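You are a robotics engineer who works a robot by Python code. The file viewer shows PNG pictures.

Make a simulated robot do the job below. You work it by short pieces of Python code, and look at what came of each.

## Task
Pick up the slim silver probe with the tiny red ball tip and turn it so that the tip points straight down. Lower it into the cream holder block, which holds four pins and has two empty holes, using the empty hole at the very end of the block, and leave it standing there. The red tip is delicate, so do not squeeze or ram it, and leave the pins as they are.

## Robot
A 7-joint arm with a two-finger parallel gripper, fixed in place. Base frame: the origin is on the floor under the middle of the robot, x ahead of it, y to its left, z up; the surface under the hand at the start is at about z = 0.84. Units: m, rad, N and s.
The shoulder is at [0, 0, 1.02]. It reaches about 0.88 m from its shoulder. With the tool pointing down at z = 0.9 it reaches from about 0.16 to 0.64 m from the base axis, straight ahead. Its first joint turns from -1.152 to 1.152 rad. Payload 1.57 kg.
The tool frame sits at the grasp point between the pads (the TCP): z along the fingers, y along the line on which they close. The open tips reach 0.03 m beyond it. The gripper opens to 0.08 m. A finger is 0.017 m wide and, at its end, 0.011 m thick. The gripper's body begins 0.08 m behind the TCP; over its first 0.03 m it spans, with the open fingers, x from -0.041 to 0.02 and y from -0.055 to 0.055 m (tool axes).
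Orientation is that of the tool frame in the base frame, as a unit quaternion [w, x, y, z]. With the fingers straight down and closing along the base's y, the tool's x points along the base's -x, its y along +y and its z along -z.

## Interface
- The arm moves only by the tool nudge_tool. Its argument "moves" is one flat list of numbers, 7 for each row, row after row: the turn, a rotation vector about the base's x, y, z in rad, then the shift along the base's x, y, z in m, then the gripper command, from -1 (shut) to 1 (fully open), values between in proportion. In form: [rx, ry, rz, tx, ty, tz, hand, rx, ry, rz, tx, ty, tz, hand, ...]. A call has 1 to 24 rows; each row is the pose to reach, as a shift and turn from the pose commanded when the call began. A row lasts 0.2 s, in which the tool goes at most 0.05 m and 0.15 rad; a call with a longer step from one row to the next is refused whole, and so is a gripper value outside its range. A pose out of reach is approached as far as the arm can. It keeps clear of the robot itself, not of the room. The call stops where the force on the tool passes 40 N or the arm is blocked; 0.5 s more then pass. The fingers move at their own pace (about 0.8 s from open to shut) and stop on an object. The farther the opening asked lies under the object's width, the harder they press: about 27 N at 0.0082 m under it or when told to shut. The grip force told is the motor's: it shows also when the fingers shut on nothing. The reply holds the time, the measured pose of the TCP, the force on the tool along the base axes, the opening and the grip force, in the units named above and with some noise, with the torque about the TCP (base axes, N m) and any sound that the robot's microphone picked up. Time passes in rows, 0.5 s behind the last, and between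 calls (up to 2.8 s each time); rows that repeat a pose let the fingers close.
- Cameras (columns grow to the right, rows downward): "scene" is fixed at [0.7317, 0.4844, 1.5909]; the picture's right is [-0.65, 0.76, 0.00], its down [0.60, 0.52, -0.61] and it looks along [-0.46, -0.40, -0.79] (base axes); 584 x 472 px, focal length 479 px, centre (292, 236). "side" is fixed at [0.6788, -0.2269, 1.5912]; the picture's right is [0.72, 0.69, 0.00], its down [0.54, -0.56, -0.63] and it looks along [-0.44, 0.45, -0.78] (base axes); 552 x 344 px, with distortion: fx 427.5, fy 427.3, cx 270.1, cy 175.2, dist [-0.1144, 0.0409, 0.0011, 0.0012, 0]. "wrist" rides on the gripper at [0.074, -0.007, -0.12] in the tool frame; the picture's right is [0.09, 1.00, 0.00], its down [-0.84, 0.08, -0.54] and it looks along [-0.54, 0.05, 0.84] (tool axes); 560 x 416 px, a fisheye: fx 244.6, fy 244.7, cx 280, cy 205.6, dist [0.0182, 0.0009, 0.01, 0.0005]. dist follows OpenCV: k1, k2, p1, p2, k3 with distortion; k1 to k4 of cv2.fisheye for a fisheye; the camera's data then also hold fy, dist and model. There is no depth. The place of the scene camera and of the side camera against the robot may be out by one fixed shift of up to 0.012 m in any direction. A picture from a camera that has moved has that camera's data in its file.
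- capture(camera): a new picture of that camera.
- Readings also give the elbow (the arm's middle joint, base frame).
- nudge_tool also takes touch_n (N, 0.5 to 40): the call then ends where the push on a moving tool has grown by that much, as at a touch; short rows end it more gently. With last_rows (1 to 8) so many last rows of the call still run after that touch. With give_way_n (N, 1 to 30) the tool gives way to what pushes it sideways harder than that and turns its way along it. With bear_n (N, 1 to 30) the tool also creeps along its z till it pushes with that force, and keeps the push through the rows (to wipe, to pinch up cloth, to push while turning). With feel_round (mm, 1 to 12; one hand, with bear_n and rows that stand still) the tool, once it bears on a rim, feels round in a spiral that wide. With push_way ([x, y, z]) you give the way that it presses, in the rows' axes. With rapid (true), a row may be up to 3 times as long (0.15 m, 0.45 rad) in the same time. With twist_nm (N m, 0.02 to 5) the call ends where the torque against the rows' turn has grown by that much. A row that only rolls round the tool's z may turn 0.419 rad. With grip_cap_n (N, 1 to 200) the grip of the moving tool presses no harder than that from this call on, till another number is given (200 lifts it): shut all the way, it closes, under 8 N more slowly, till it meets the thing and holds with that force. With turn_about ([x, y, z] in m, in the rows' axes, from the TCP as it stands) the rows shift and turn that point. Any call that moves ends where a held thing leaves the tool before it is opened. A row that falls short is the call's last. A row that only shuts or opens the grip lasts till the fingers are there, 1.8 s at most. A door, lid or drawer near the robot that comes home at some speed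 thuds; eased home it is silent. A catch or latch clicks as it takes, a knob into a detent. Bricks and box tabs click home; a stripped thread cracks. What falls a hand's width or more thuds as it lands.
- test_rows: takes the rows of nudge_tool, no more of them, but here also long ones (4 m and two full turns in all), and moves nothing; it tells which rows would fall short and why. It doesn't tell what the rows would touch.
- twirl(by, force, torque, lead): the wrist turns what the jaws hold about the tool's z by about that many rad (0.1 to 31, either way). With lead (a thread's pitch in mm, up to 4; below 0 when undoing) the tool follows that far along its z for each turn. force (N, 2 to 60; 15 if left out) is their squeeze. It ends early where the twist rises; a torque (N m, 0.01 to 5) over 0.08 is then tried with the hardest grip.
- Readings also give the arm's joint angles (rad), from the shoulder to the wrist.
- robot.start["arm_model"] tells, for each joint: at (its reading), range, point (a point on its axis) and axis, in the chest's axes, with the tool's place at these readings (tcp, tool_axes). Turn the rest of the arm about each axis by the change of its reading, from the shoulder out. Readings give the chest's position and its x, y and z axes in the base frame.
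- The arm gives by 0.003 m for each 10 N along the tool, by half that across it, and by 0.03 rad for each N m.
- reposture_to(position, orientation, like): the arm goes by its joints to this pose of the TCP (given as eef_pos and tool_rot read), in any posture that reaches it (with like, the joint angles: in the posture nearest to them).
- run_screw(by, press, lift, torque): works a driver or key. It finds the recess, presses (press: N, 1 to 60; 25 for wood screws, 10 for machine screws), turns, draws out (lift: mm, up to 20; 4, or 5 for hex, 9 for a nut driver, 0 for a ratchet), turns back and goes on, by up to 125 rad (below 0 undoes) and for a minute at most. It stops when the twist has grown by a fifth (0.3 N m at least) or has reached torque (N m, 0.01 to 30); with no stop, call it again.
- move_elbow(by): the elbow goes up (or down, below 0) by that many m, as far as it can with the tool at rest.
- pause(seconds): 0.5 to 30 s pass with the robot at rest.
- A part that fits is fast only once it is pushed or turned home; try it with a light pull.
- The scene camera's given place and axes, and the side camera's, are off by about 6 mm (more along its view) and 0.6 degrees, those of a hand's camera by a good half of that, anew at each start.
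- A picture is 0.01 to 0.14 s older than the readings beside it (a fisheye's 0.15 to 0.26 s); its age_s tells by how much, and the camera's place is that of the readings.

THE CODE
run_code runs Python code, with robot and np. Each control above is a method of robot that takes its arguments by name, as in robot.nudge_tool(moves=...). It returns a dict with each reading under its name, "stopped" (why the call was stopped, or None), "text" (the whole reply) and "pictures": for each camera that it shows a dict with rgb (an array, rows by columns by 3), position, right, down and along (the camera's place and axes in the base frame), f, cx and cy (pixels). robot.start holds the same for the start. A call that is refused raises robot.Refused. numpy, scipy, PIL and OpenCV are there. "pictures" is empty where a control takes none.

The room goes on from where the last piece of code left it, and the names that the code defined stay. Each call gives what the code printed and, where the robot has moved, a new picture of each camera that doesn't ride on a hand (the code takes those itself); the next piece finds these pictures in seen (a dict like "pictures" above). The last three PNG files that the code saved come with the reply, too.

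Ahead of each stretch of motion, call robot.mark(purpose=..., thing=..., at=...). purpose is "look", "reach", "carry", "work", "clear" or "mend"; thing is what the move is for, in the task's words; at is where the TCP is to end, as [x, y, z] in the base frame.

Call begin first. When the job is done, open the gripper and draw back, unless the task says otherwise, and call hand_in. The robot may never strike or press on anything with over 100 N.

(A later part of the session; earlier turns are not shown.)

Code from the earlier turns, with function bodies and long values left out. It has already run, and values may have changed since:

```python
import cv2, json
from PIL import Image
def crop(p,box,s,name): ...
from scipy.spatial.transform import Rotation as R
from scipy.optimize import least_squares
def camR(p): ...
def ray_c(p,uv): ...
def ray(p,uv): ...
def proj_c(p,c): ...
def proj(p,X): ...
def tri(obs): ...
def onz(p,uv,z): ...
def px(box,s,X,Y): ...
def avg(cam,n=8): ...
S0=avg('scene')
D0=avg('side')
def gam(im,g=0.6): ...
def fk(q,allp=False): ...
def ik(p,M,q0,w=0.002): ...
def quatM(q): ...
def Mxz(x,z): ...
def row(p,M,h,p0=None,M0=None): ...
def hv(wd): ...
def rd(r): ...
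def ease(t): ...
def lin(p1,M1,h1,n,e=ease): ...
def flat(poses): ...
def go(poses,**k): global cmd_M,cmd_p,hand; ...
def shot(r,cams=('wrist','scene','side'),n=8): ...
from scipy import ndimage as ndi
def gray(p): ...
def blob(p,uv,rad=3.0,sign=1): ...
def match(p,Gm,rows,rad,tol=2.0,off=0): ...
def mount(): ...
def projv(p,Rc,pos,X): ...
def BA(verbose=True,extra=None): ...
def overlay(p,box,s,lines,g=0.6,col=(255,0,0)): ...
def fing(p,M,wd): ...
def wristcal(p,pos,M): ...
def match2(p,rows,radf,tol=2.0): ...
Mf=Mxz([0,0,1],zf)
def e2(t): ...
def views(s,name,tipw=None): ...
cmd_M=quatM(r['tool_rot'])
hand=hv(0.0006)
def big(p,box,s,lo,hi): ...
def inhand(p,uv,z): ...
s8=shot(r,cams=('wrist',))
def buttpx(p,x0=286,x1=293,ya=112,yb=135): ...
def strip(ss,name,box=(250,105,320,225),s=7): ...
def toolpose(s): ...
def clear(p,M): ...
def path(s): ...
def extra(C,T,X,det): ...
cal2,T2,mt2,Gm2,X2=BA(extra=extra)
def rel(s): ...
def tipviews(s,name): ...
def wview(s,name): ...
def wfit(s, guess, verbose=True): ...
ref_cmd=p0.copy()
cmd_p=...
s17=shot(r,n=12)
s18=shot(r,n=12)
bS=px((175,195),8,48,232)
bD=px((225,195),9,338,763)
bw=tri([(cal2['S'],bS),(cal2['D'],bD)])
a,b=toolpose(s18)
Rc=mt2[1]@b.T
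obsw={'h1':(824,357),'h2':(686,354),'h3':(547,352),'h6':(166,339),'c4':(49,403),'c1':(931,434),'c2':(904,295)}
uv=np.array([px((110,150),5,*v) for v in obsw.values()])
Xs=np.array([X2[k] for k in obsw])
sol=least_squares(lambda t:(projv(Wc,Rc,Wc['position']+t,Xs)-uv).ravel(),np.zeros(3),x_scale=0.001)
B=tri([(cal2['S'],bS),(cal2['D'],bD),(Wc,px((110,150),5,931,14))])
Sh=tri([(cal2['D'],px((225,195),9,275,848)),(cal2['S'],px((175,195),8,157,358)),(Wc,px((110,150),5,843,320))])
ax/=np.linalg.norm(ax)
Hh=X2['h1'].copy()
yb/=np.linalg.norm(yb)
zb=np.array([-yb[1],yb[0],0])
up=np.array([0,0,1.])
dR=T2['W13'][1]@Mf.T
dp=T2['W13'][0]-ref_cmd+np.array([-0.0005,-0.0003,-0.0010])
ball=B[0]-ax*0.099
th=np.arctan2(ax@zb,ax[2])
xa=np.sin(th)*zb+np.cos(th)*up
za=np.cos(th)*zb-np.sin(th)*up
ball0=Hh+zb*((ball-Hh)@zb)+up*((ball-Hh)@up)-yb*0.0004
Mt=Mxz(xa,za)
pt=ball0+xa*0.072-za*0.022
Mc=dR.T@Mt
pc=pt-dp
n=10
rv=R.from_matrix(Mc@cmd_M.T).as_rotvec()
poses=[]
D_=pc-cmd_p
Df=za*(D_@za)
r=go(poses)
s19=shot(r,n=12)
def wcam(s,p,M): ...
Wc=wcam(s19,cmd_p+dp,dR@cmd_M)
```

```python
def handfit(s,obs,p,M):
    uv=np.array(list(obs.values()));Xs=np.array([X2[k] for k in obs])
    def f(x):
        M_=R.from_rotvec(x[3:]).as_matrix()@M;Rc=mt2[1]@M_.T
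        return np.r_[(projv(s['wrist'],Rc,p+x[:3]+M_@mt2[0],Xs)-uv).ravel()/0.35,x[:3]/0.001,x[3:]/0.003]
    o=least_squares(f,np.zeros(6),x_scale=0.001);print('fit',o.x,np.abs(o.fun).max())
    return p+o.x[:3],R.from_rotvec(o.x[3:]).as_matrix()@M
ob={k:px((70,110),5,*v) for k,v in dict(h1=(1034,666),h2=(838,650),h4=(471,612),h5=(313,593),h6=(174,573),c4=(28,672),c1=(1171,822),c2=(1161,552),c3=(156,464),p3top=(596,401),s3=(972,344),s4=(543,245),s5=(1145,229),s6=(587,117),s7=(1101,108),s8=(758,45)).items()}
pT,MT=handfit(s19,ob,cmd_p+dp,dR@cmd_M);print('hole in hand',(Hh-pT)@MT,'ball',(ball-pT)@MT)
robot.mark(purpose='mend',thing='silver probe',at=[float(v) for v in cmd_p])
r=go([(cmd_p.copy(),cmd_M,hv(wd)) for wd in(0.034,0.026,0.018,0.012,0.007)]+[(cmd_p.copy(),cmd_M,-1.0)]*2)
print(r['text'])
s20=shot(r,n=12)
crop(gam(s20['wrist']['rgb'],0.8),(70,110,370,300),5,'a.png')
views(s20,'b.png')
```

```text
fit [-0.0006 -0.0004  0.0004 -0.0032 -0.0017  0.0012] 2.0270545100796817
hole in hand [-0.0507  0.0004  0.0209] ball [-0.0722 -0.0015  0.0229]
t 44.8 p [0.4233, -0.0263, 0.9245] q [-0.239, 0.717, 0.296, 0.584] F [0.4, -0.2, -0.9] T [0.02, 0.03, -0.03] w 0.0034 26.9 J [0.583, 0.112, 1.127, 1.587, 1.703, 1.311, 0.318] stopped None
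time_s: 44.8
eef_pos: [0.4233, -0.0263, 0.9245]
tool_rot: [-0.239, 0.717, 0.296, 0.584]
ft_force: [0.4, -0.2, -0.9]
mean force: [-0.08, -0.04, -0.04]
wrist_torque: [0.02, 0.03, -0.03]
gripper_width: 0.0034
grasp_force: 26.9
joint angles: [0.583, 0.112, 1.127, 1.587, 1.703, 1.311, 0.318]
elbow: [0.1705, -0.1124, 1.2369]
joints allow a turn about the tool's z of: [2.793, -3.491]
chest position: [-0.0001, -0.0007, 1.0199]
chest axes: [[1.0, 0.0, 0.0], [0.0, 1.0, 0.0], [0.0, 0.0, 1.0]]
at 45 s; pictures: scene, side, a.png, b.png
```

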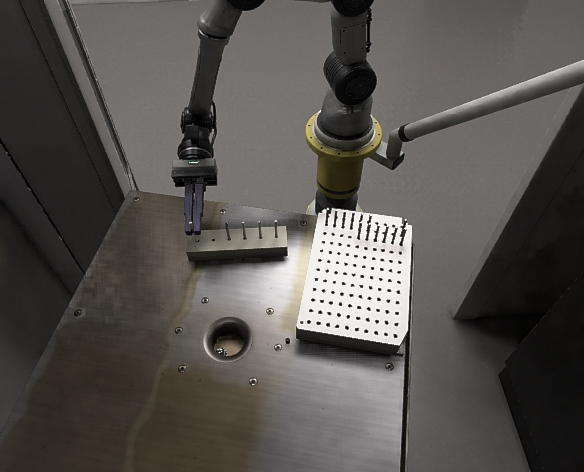

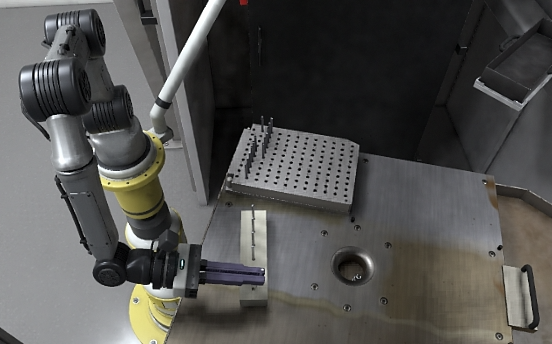

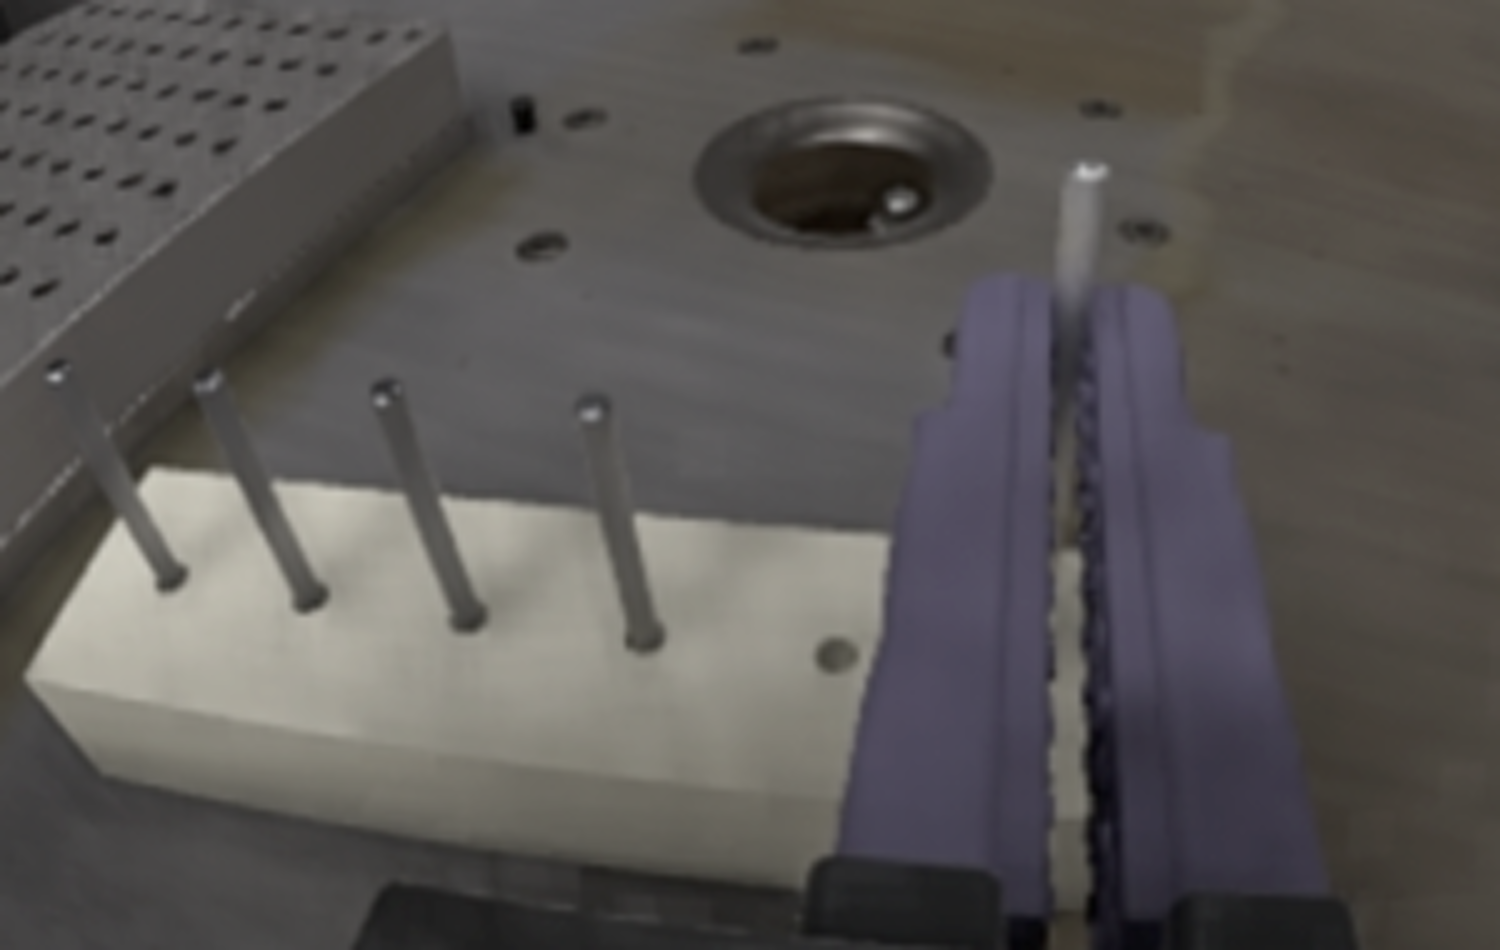

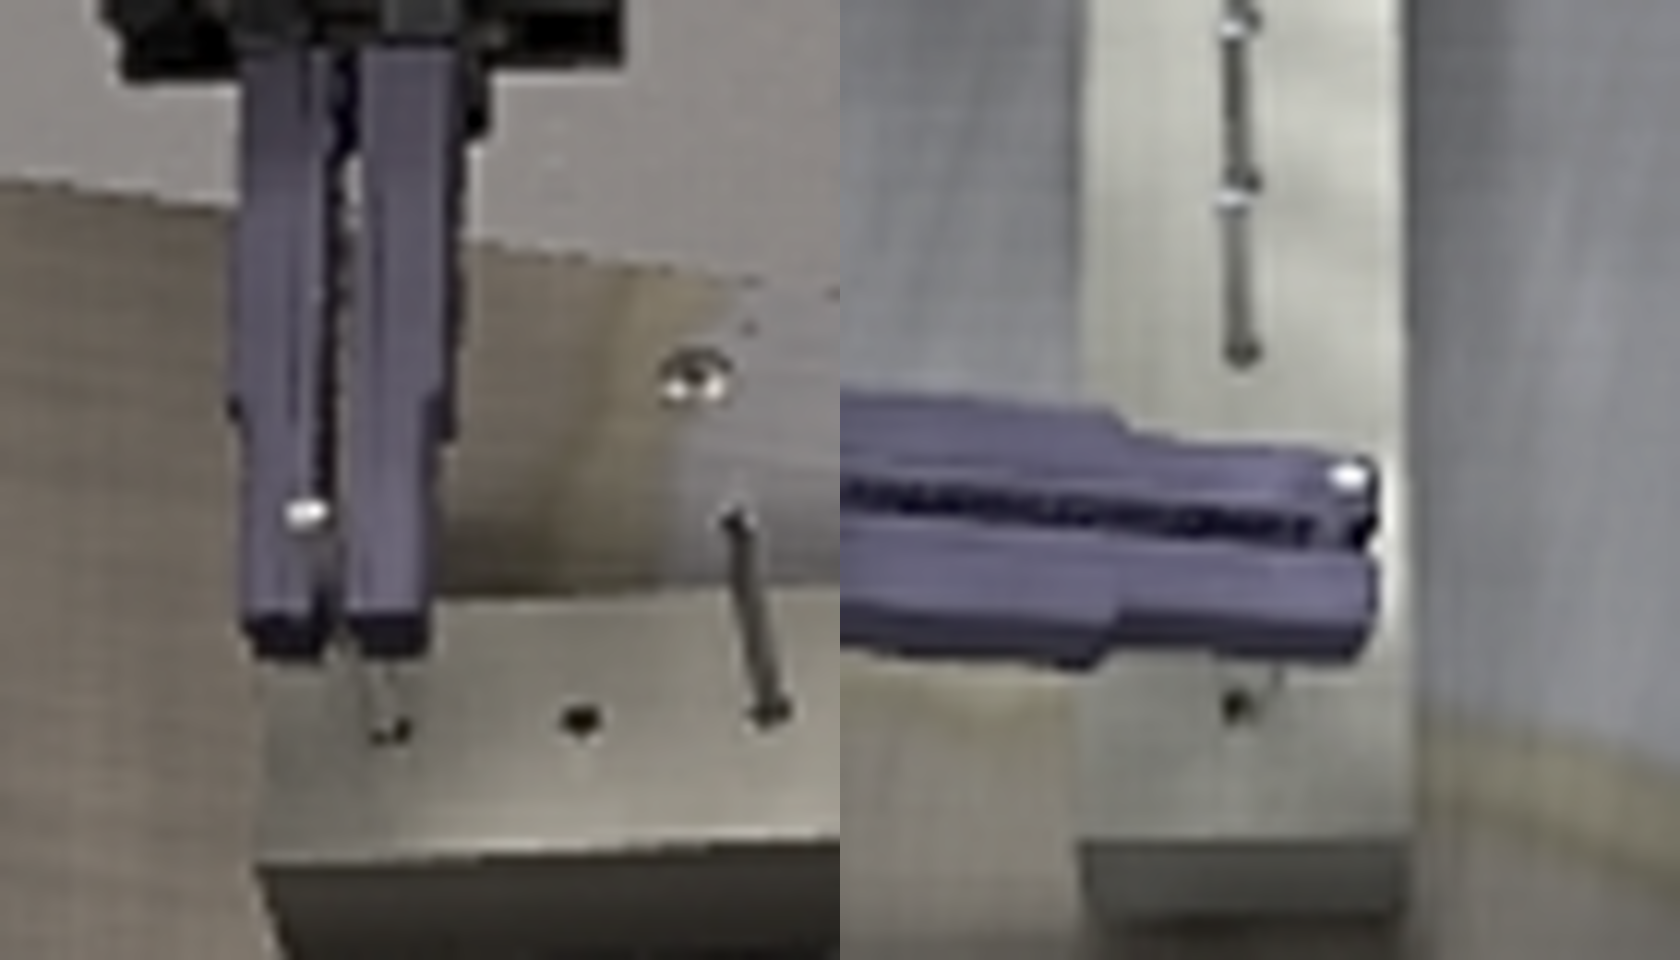

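```python
ob={k:px((70,110),5,*v) for k,v in dict(h2=(836,655),h3=(645,636),h4=(468,617),h5=(310,597),h6=(171,577),c4=(24,677),c3=(153,467),p3top=(593,404),s4=(541,247),s5=(1143,231),s6=(585,119),s7=(1100,109),s8=(757,46)).items()}
pT,MT=handfit(s20,ob,cmd_p+dp,dR@cmd_M)
Wc=wcam(s20,pT,MT)
Bt=tri([(cal2['S'],px((165,180),12,306,511)),(cal2['D'],px((220,230),12,1350-840,475)),(Wc,px((70,110),5,1090,171))]);print(Bt)
BK=np.array([zb,yb,up])
print('butt rel hole (z,y,up)',BK@(Bt[0]-Hh),'before',BK@(B[0]-Hh),'in hand',(Bt[0]-pT)@MT)
stem0=BK@(ball+ax*((Hh[2]-ball[2])/ax[2])-Hh);print('stem at rim before',stem0)
# stem now: still on the far wall, and in the pads' plane
Sp=Hh+zb*stem0[0];Sp=Sp-MT[:,1]*((Sp-pT)@MT[:,1]);print('stem now',BK@(Sp-Hh))
a0=Bt[0]-Sp;a0/=np.linalg.norm(a0);print('lean now',np.degrees(np.arctan2(a0@zb,a0[2])),np.degrees(np.arctan2(a0@yb,a0[2])))
ballN=Bt[0]-a0*0.099;print('ball',BK@(ballN-Hh))
a1=up+np.tan(np.radians(2.2))*(zb+yb);a1/=np.linalg.norm(a1)
rv=np.cross(a0,a1);rv*=np.arcsin(np.linalg.norm(rv))/np.linalg.norm(rv)
S1=Hh+zb*(stem0[0]-0.0004)+yb*(stem0[1]-0.0004)
Lb=np.linalg.norm(Sp-ballN);lift=Lb*(a1[2]-a0[2])+0.0005;print(lift)
n=10;poses=[]
for i in range(1,n+1):
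    e=ease(i/n);e1=ease(min(1,i/4));Rr=R.from_rotvec(rv*e).as_matrix()
    Sx=Sp+yb*((S1-Sp)@yb)*e+zb*((S1-Sp)@zb)*e1+up*lift*e1
    pn=Sx+Rr@(pT-Sp);poses.append((cmd_p+(pn-pT),Rr@cmd_M,-1.0))
    print(i,BK@(Sx-Hh)*1000,BK@(Sx+Rr@(ballN-Sp)-Hh)*1000)
inh=dict(ball=(ballN-pT)@MT,butt=(Bt[0]-pT)@MT);dp2=pT-cmd_p;dR2=MT@cmd_M.T
print(clear(poses[-1][0]+dp2,dR2@poses[-1][1]),robot.test_rows(moves=flat(poses))['text'])
```

```text
fit [-0.     -0.0002  0.0003 -0.0021 -0.0012 -0.0001] 1.9631456114914922
(array([ 0.4411, -0.0078,  0.9455]), [0.0002, 0.0004, 0.0005])
butt rel hole (z,y,up) [ 0.0174 -0.0004  0.0761] before [0.0174 0.0168 0.0737] in hand [ 0.0272 -0.      0.0216]
stem at rim before [0.002  0.0024 0.    ]
stem now [ 0.002  -0.0002 -0.    ]
lean now 11.430204200584408 -0.14420188375410928
ball [-0.0023 -0.0001 -0.021 ]
0.0008930271390903835
1 [ 1.9127 -0.1008  0.1392] [ -2.234   -0.0726 -20.8578]
2 [1.7752 0.0605 0.4461] [ -2.1143   0.0221 -20.5999]
3 [1.6377 0.2983 0.7531] [ -1.8716   0.1617 -20.3593]
4 [1.5752 0.5871 0.8927] [ -1.4707   0.3312 -20.2905]
5 [1.5752 0.9013 0.8927] [ -0.9647   0.5159 -20.3551]
6 [1.5752 1.2156 0.8927] [ -0.4572   0.7008 -20.4069]
7 [1.5752 1.5043 0.8927] [  0.0103   0.871  -20.4432]
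8 [1.5752 1.7421 0.8927] [  0.3958   1.0113 -20.4648]
9 [1.5752 1.9035 0.8927] [  0.6577   1.1067 -20.4753]
10 [1.5752 1.9629 0.8927] [  0.7542   1.1419 -20.4783]
[0.006 0.042 0.077 0.126] every row is in reach
at 45 s; pictures: scene, side
```

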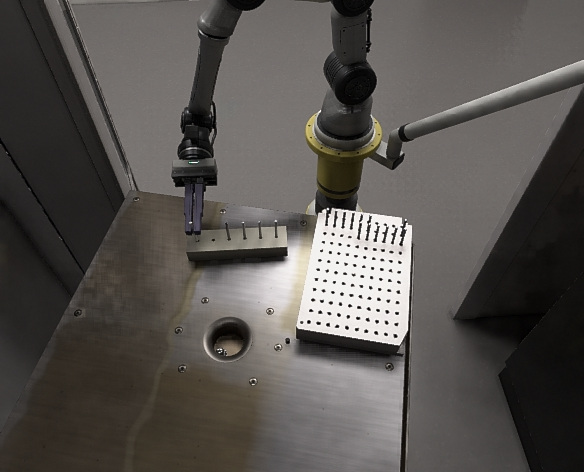

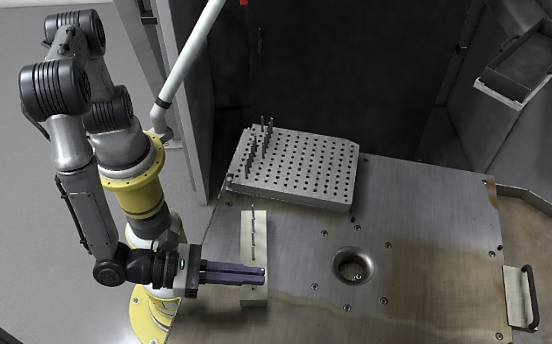

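```python
poses=[(p-yb*0.00015*ease((i+1)/n),M,h) for i,(p,M,h) in enumerate(poses)]
robot.mark(purpose='mend',thing='silver probe',at=[float(v) for v in poses[-1][0]])
r=go(poses+[poses[-1]]*2,touch_n=2.0)
print(r['text'])
s21=shot(r,n=12)
Wc=wcam(s21,cmd_p+dp2,dR2@cmd_M)
crop(gam(s21['wrist']['rgb'],0.8),(70,110,370,300),5,'a.png')
Image.fromarray(overlay(Wc,(70,110,370,300),5,[X2[k] for k in('h2','h3','h4','h5','h6','c4','c3','p3top','s4','s5','s6','s7','s8')]+[cmd_p+dp2+dR2@cmd_M@inh['butt']],0.8)).save('c.png')
views(s21,'b.png')
```

```text
t 47.4 p [0.4202, -0.0343, 0.9234] q [-0.273, 0.675, 0.262, 0.633] F [0.1, -0.7, -1.1] T [0.01, -0.02, -0.01] w 0.0034 27.3 J [0.625, 0.211, 1.166, 1.522, 1.723, 1.484, 0.278] stopped None
time_s: 47.4
eef_pos: [0.4202, -0.0343, 0.9234]
tool_rot: [-0.273, 0.675, 0.262, 0.633]
ft_force: [0.1, -0.7, -1.1]
mean force: [0.0, 0.45, -0.14]
wrist_torque: [0.01, -0.02, -0.01]
gripper_width: 0.0034
grasp_force: 27.3
joint angles: [0.625, 0.211, 1.166, 1.522, 1.723, 1.484, 0.278]
elbow: [0.1824, -0.132, 1.2076]
joints allow a turn about the tool's z of: [2.967, -3.491]
chest position: [-0.0001, -0.0007, 1.0199]
chest axes: [[1.0, 0.0, 0.0], [0.0, 1.0, 0.0], [0.0, 0.0, 1.0]]
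at 47 s; pictures: scene, side, a.png, c.png, b.png
```

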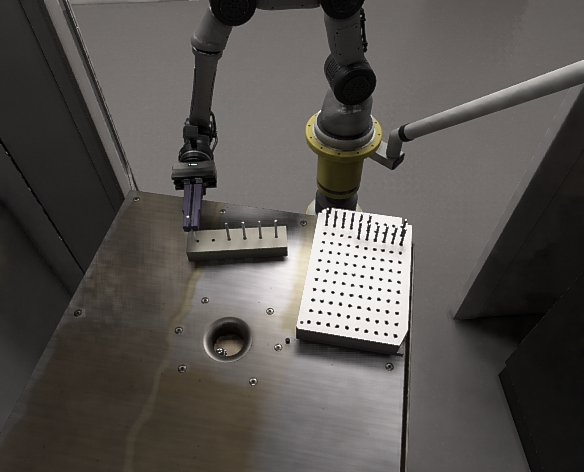

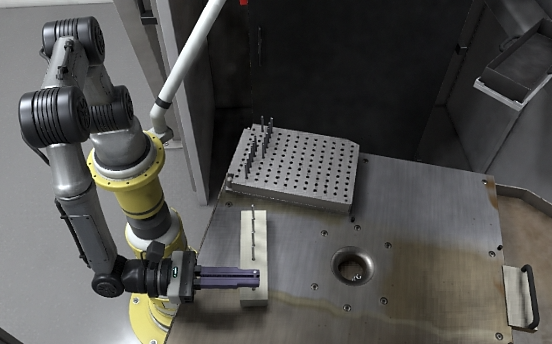

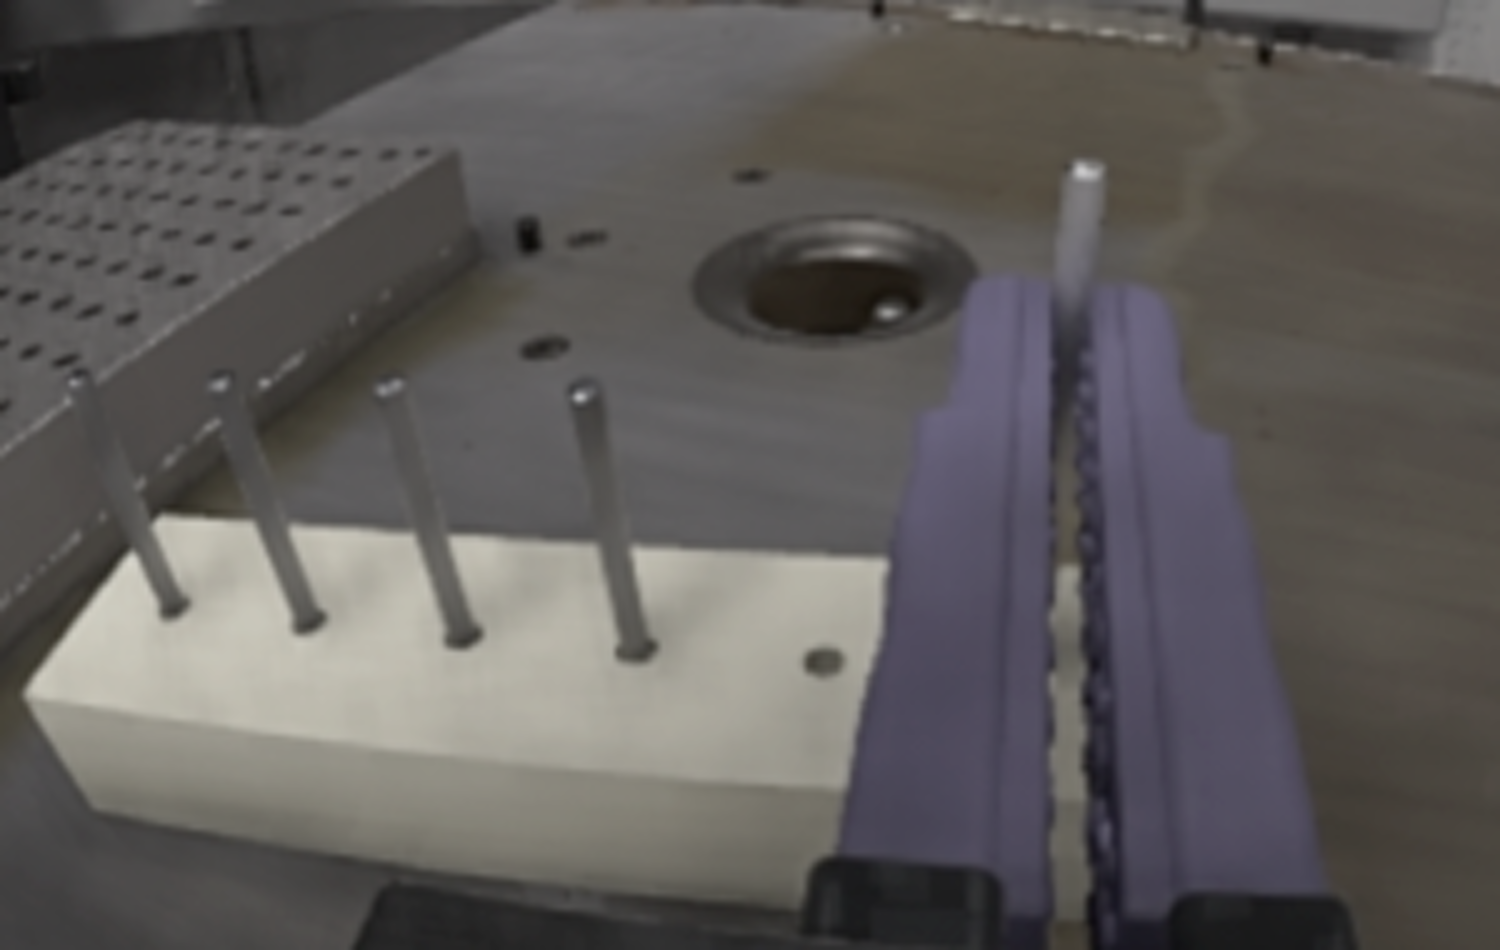

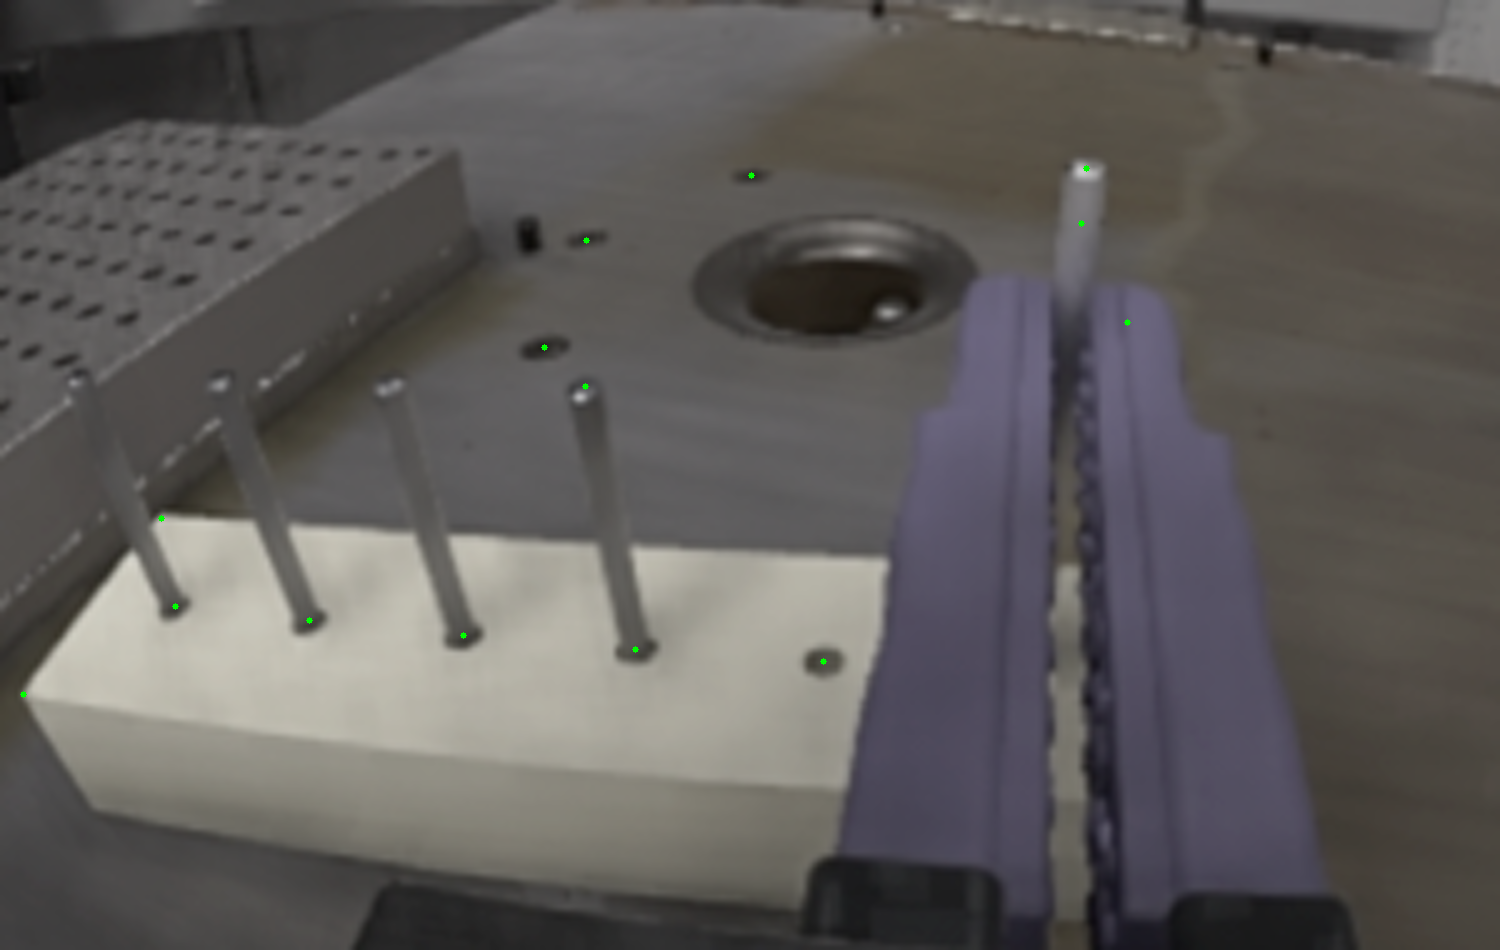

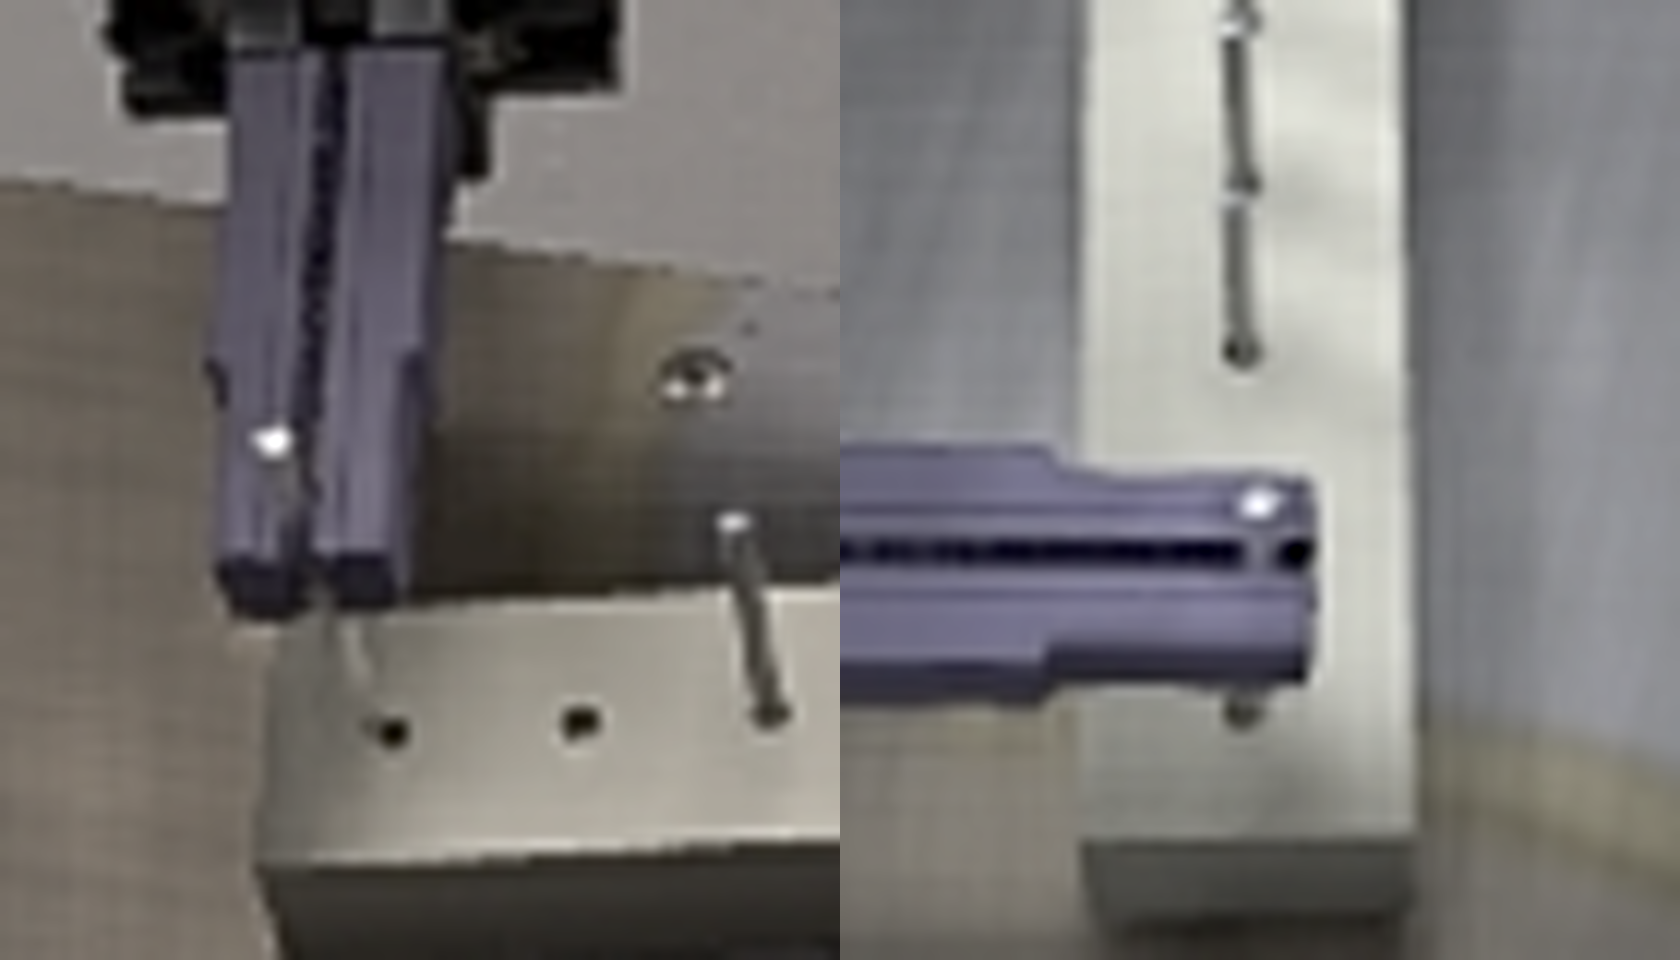

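```python
def shift(pa,pb,box):
    x0,y0,x1,y1=box;ga=gray(pa);gb=gray(pb);yy,xx=np.mgrid[y0:y1,x0:x1].astype(float)
    ga=ndi.gaussian_gradient_magnitude(np.log(ga+10),0.9);gb=ndi.gaussian_gradient_magnitude(np.log(gb+10),0.9)
    t=ga[y0:y1,x0:x1].ravel();t=(t-t.mean())/t.std()
    def f(d):
        v=ndi.map_coordinates(gb,[(yy+d[1]).ravel(),(xx+d[0]).ravel()],order=3);return (v-v.mean())/v.std()-t
    return least_squares(f,np.array([0.01,0.01])).x
for nm,s in(('s18',s18),('s20',s20),('s21',s21)):
    print(nm,'side near end',shift(D0,s['side'],(235,293,273,303)),'far end',shift(D0,s['side'],(236,205,272,225)),'screw',shift(D0,s['side'],(305,280,325,295)),
      'scene h2',shift(S0,s['scene'],(208,235,219,245)),'near corner',shift(S0,s['scene'],(181,246,200,256)),'far',shift(S0,s['scene'],(270,220,292,252)))
Image.fromarray(np.hstack([cv2.resize(q['rgb'][200:315,232:278],None,fx=9,fy=9,interpolation=cv2.INTER_CUBIC) for q in(D0,s20['side'],s21['side'])])).save('a.png')
ob={k:px((70,110),5,*v) for k,v in dict(h2=(824,661),h3=(636,651),h4=(463,636),h5=(309,621),h6=(175,606),c4=(23,695),c3=(162,516),p3top=(585,391)).items()}
pT,MT=handfit(s21,ob,cmd_p+dp2,dR2@cmd_M)
bl=pT+MT@inh['ball'];bt=pT+MT@inh['butt'];a_=(bt-bl)/0.099
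print('ball',BK@(bl-Hh)*1000,'stem',BK@(bl+a_*(Hh[2]-bl[2])/a_[2]-Hh)*1000,'lean',np.degrees(BK@a_)[:2])
print(BK@(tri([(cal2['S'],px((165,180),12,273,440)),(cal2['D'],px((220,230),12,1259-840,501))])[0]-Hh),BK@(bt-Hh))
```

```text
s18 side near end [-0.0326  0.0056] far end [-0.0249 -0.0036] screw [0.0058 0.0006] scene h2 [0.0028 0.0115] near corner [ 0.0087 -0.0545] far [0.0041 0.0429]
s20 side near end [-0.2572  0.0615] far end [-0.0347  0.0036] screw [ 0.006 -0.001] scene h2 [0.0165 0.0478] near corner [-0.1224 -0.1696] far [0.0292 0.0311]
s21 side near end [0.2151 0.0672] far end [-0.0175  0.0383] screw [0.0071 0.0017] scene h2 [-0.0549  0.163 ] near corner [-0.0079  0.0319] far [0.0128 0.0249]
fit [ 0.0001  0.0002  0.0004 -0.0028 -0.      0.0008] 1.673071321576458
ball [  0.8122   1.1124 -20.1258] stem [1.6258 1.8485 0.    ] lean [2.3129 2.0926]
[0.0052 0.0045 0.0786] [0.0048 0.0047 0.0787]
at 47 s; pictures: a.png
```

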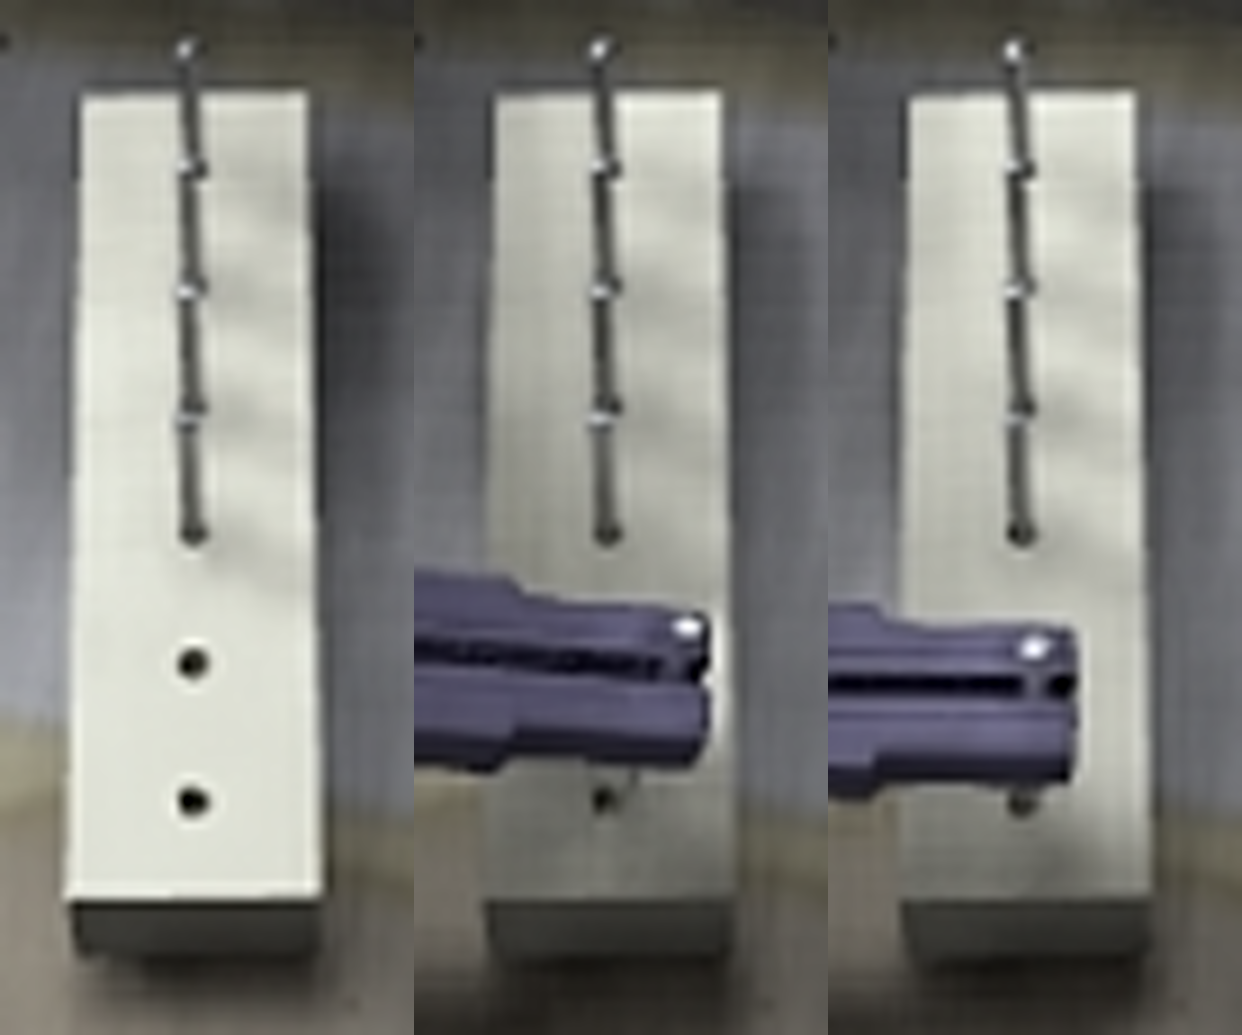

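```python
p0=cmd_p.copy()
robot.mark(purpose='mend',thing='silver probe',at=[float(p0[0]),float(p0[1]),float(p0[2]-0.0005)])
pz=p0-[0,0,0.0005]
poses=[(p0-[0,0,0.00025],cmd_M,-1.0),(pz,cmd_M,-1.0),(pz,cmd_M,-1.0)]+[(pz,cmd_M,hv(wd)) for wd in(0.0068,0.010,0.014,0.018)]
r=go(poses)
print(r['text'])
s22=shot(r,n=12)
crop(gam(s22['wrist']['rgb'],0.8),(220,120,350,280),7,'a.png')
views(s22,'b.png')
```

```text
t 48.9 p [0.4201, -0.035, 0.9216] q [-0.273, 0.674, 0.262, 0.634] F [-0.1, 0.0, -0.2] T [-0.02, -0.01, 0.01] w 0.0183 0.0 J [0.628, 0.213, 1.168, 1.52, 1.721, 1.487, 0.276] stopped None
time_s: 48.9
eef_pos: [0.4201, -0.035, 0.9216]
tool_rot: [-0.273, 0.674, 0.262, 0.634]
ft_force: [-0.1, 0.0, -0.2]
mean force: [0.22, 0.16, 0.1]
wrist_torque: [-0.02, -0.01, 0.01]
gripper_width: 0.0183
grasp_force: 0.0
joint angles: [0.628, 0.213, 1.168, 1.52, 1.721, 1.487, 0.276]
elbow: [0.1848, -0.1359, 1.2067]
joints allow a turn about the tool's z of: [2.967, -3.491]
chest position: [-0.0001, -0.0007, 1.0199]
chest axes: [[1.0, 0.0, 0.0], [0.0, 1.0, 0.0], [0.0, 0.0, 1.0]]
at 49 s; pictures: scene, side, a.png, b.png
```

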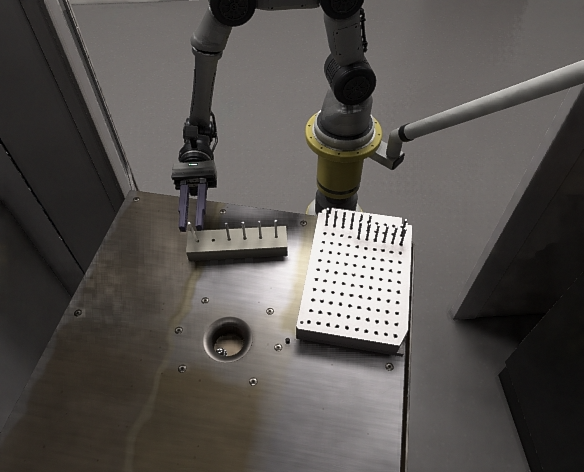

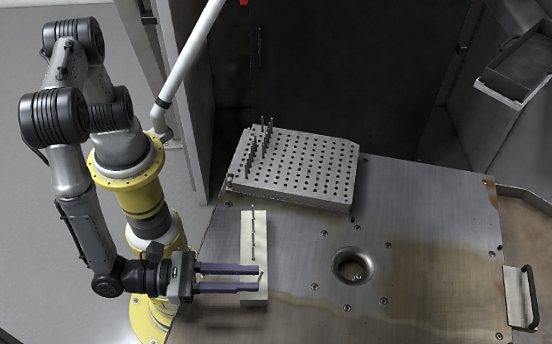

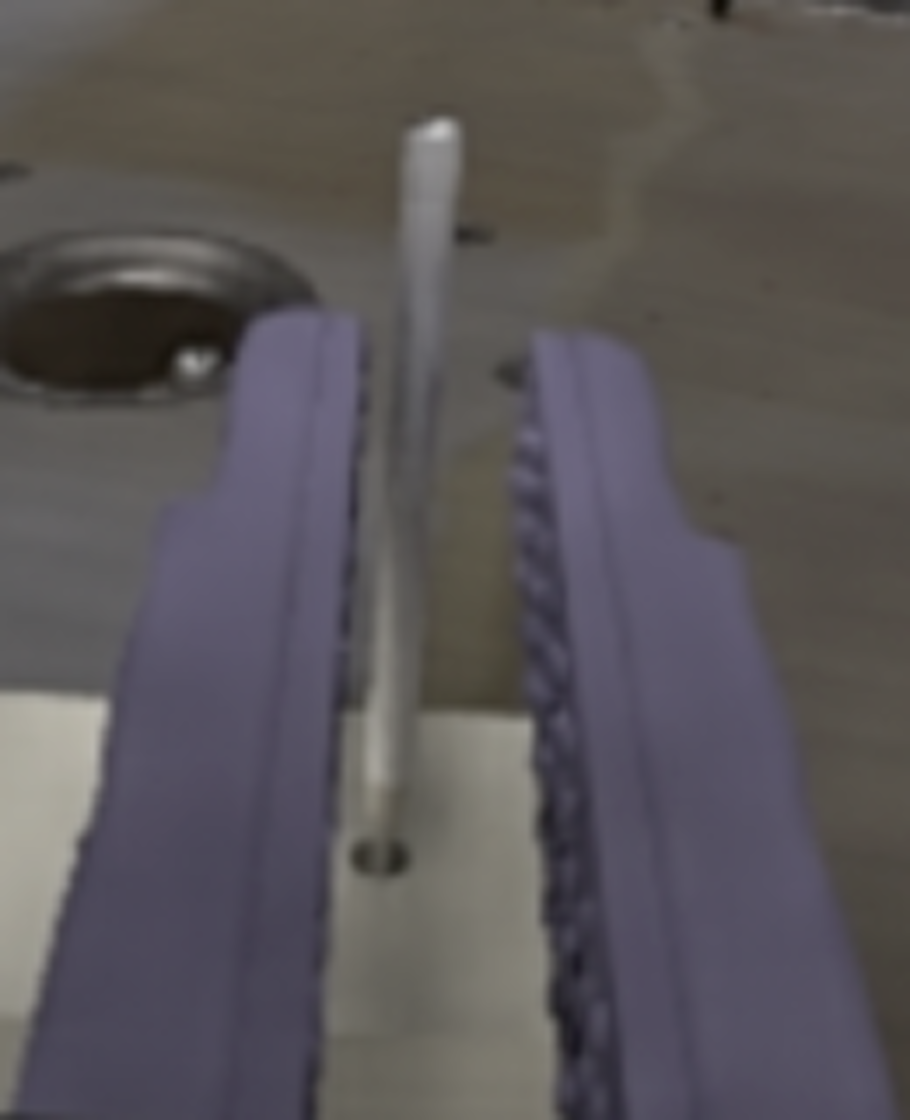

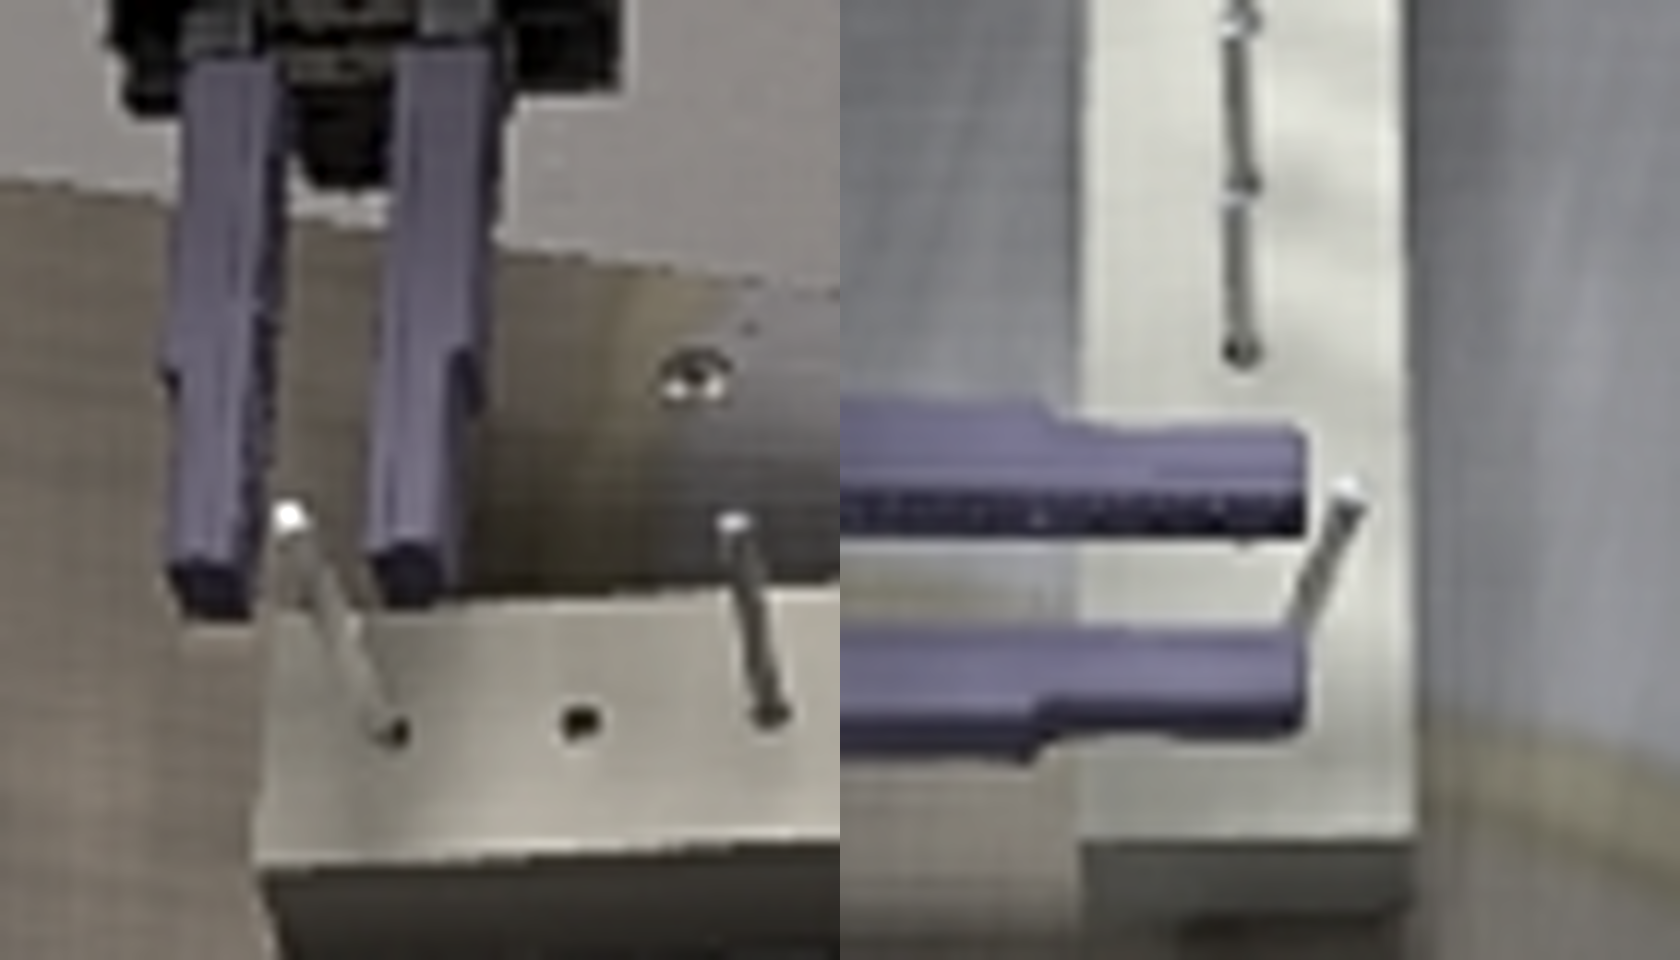

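```python
s23=shot(r,n=12)
print([np.abs(s23[c]['rgbf']-s22[c]['rgbf'])[b].max() for c,b in(('scene',np.s_[200:270,170:300]),('side',np.s_[250:310,230:280]))])
Wc=wcam(s23,pT-[0,0,0.0005],MT)
Bt=tri([(cal2['S'],px((165,180),12,290,515)),(cal2['D'],px((220,230),12,1348-840,493))]);v=BK@(Bt[0]-Hh);print(Bt,v)
print('wrist pred',(proj(Wc,Bt[0])-[220,120])*7)
crop(gam(s23['wrist']['rgb'],0.8),(220,120,350,280),7,'a.png')
views(s23,'b.png')
```

```text
[np.float64(1.25), np.float64(1.25)]
(array([ 0.4426, -0.0094,  0.945 ]), [0.0001, 0.0001]) [0.0173 0.0018 0.0755]
wrist pred [434.584  143.2414]
at 49 s; pictures: a.png, b.png
```

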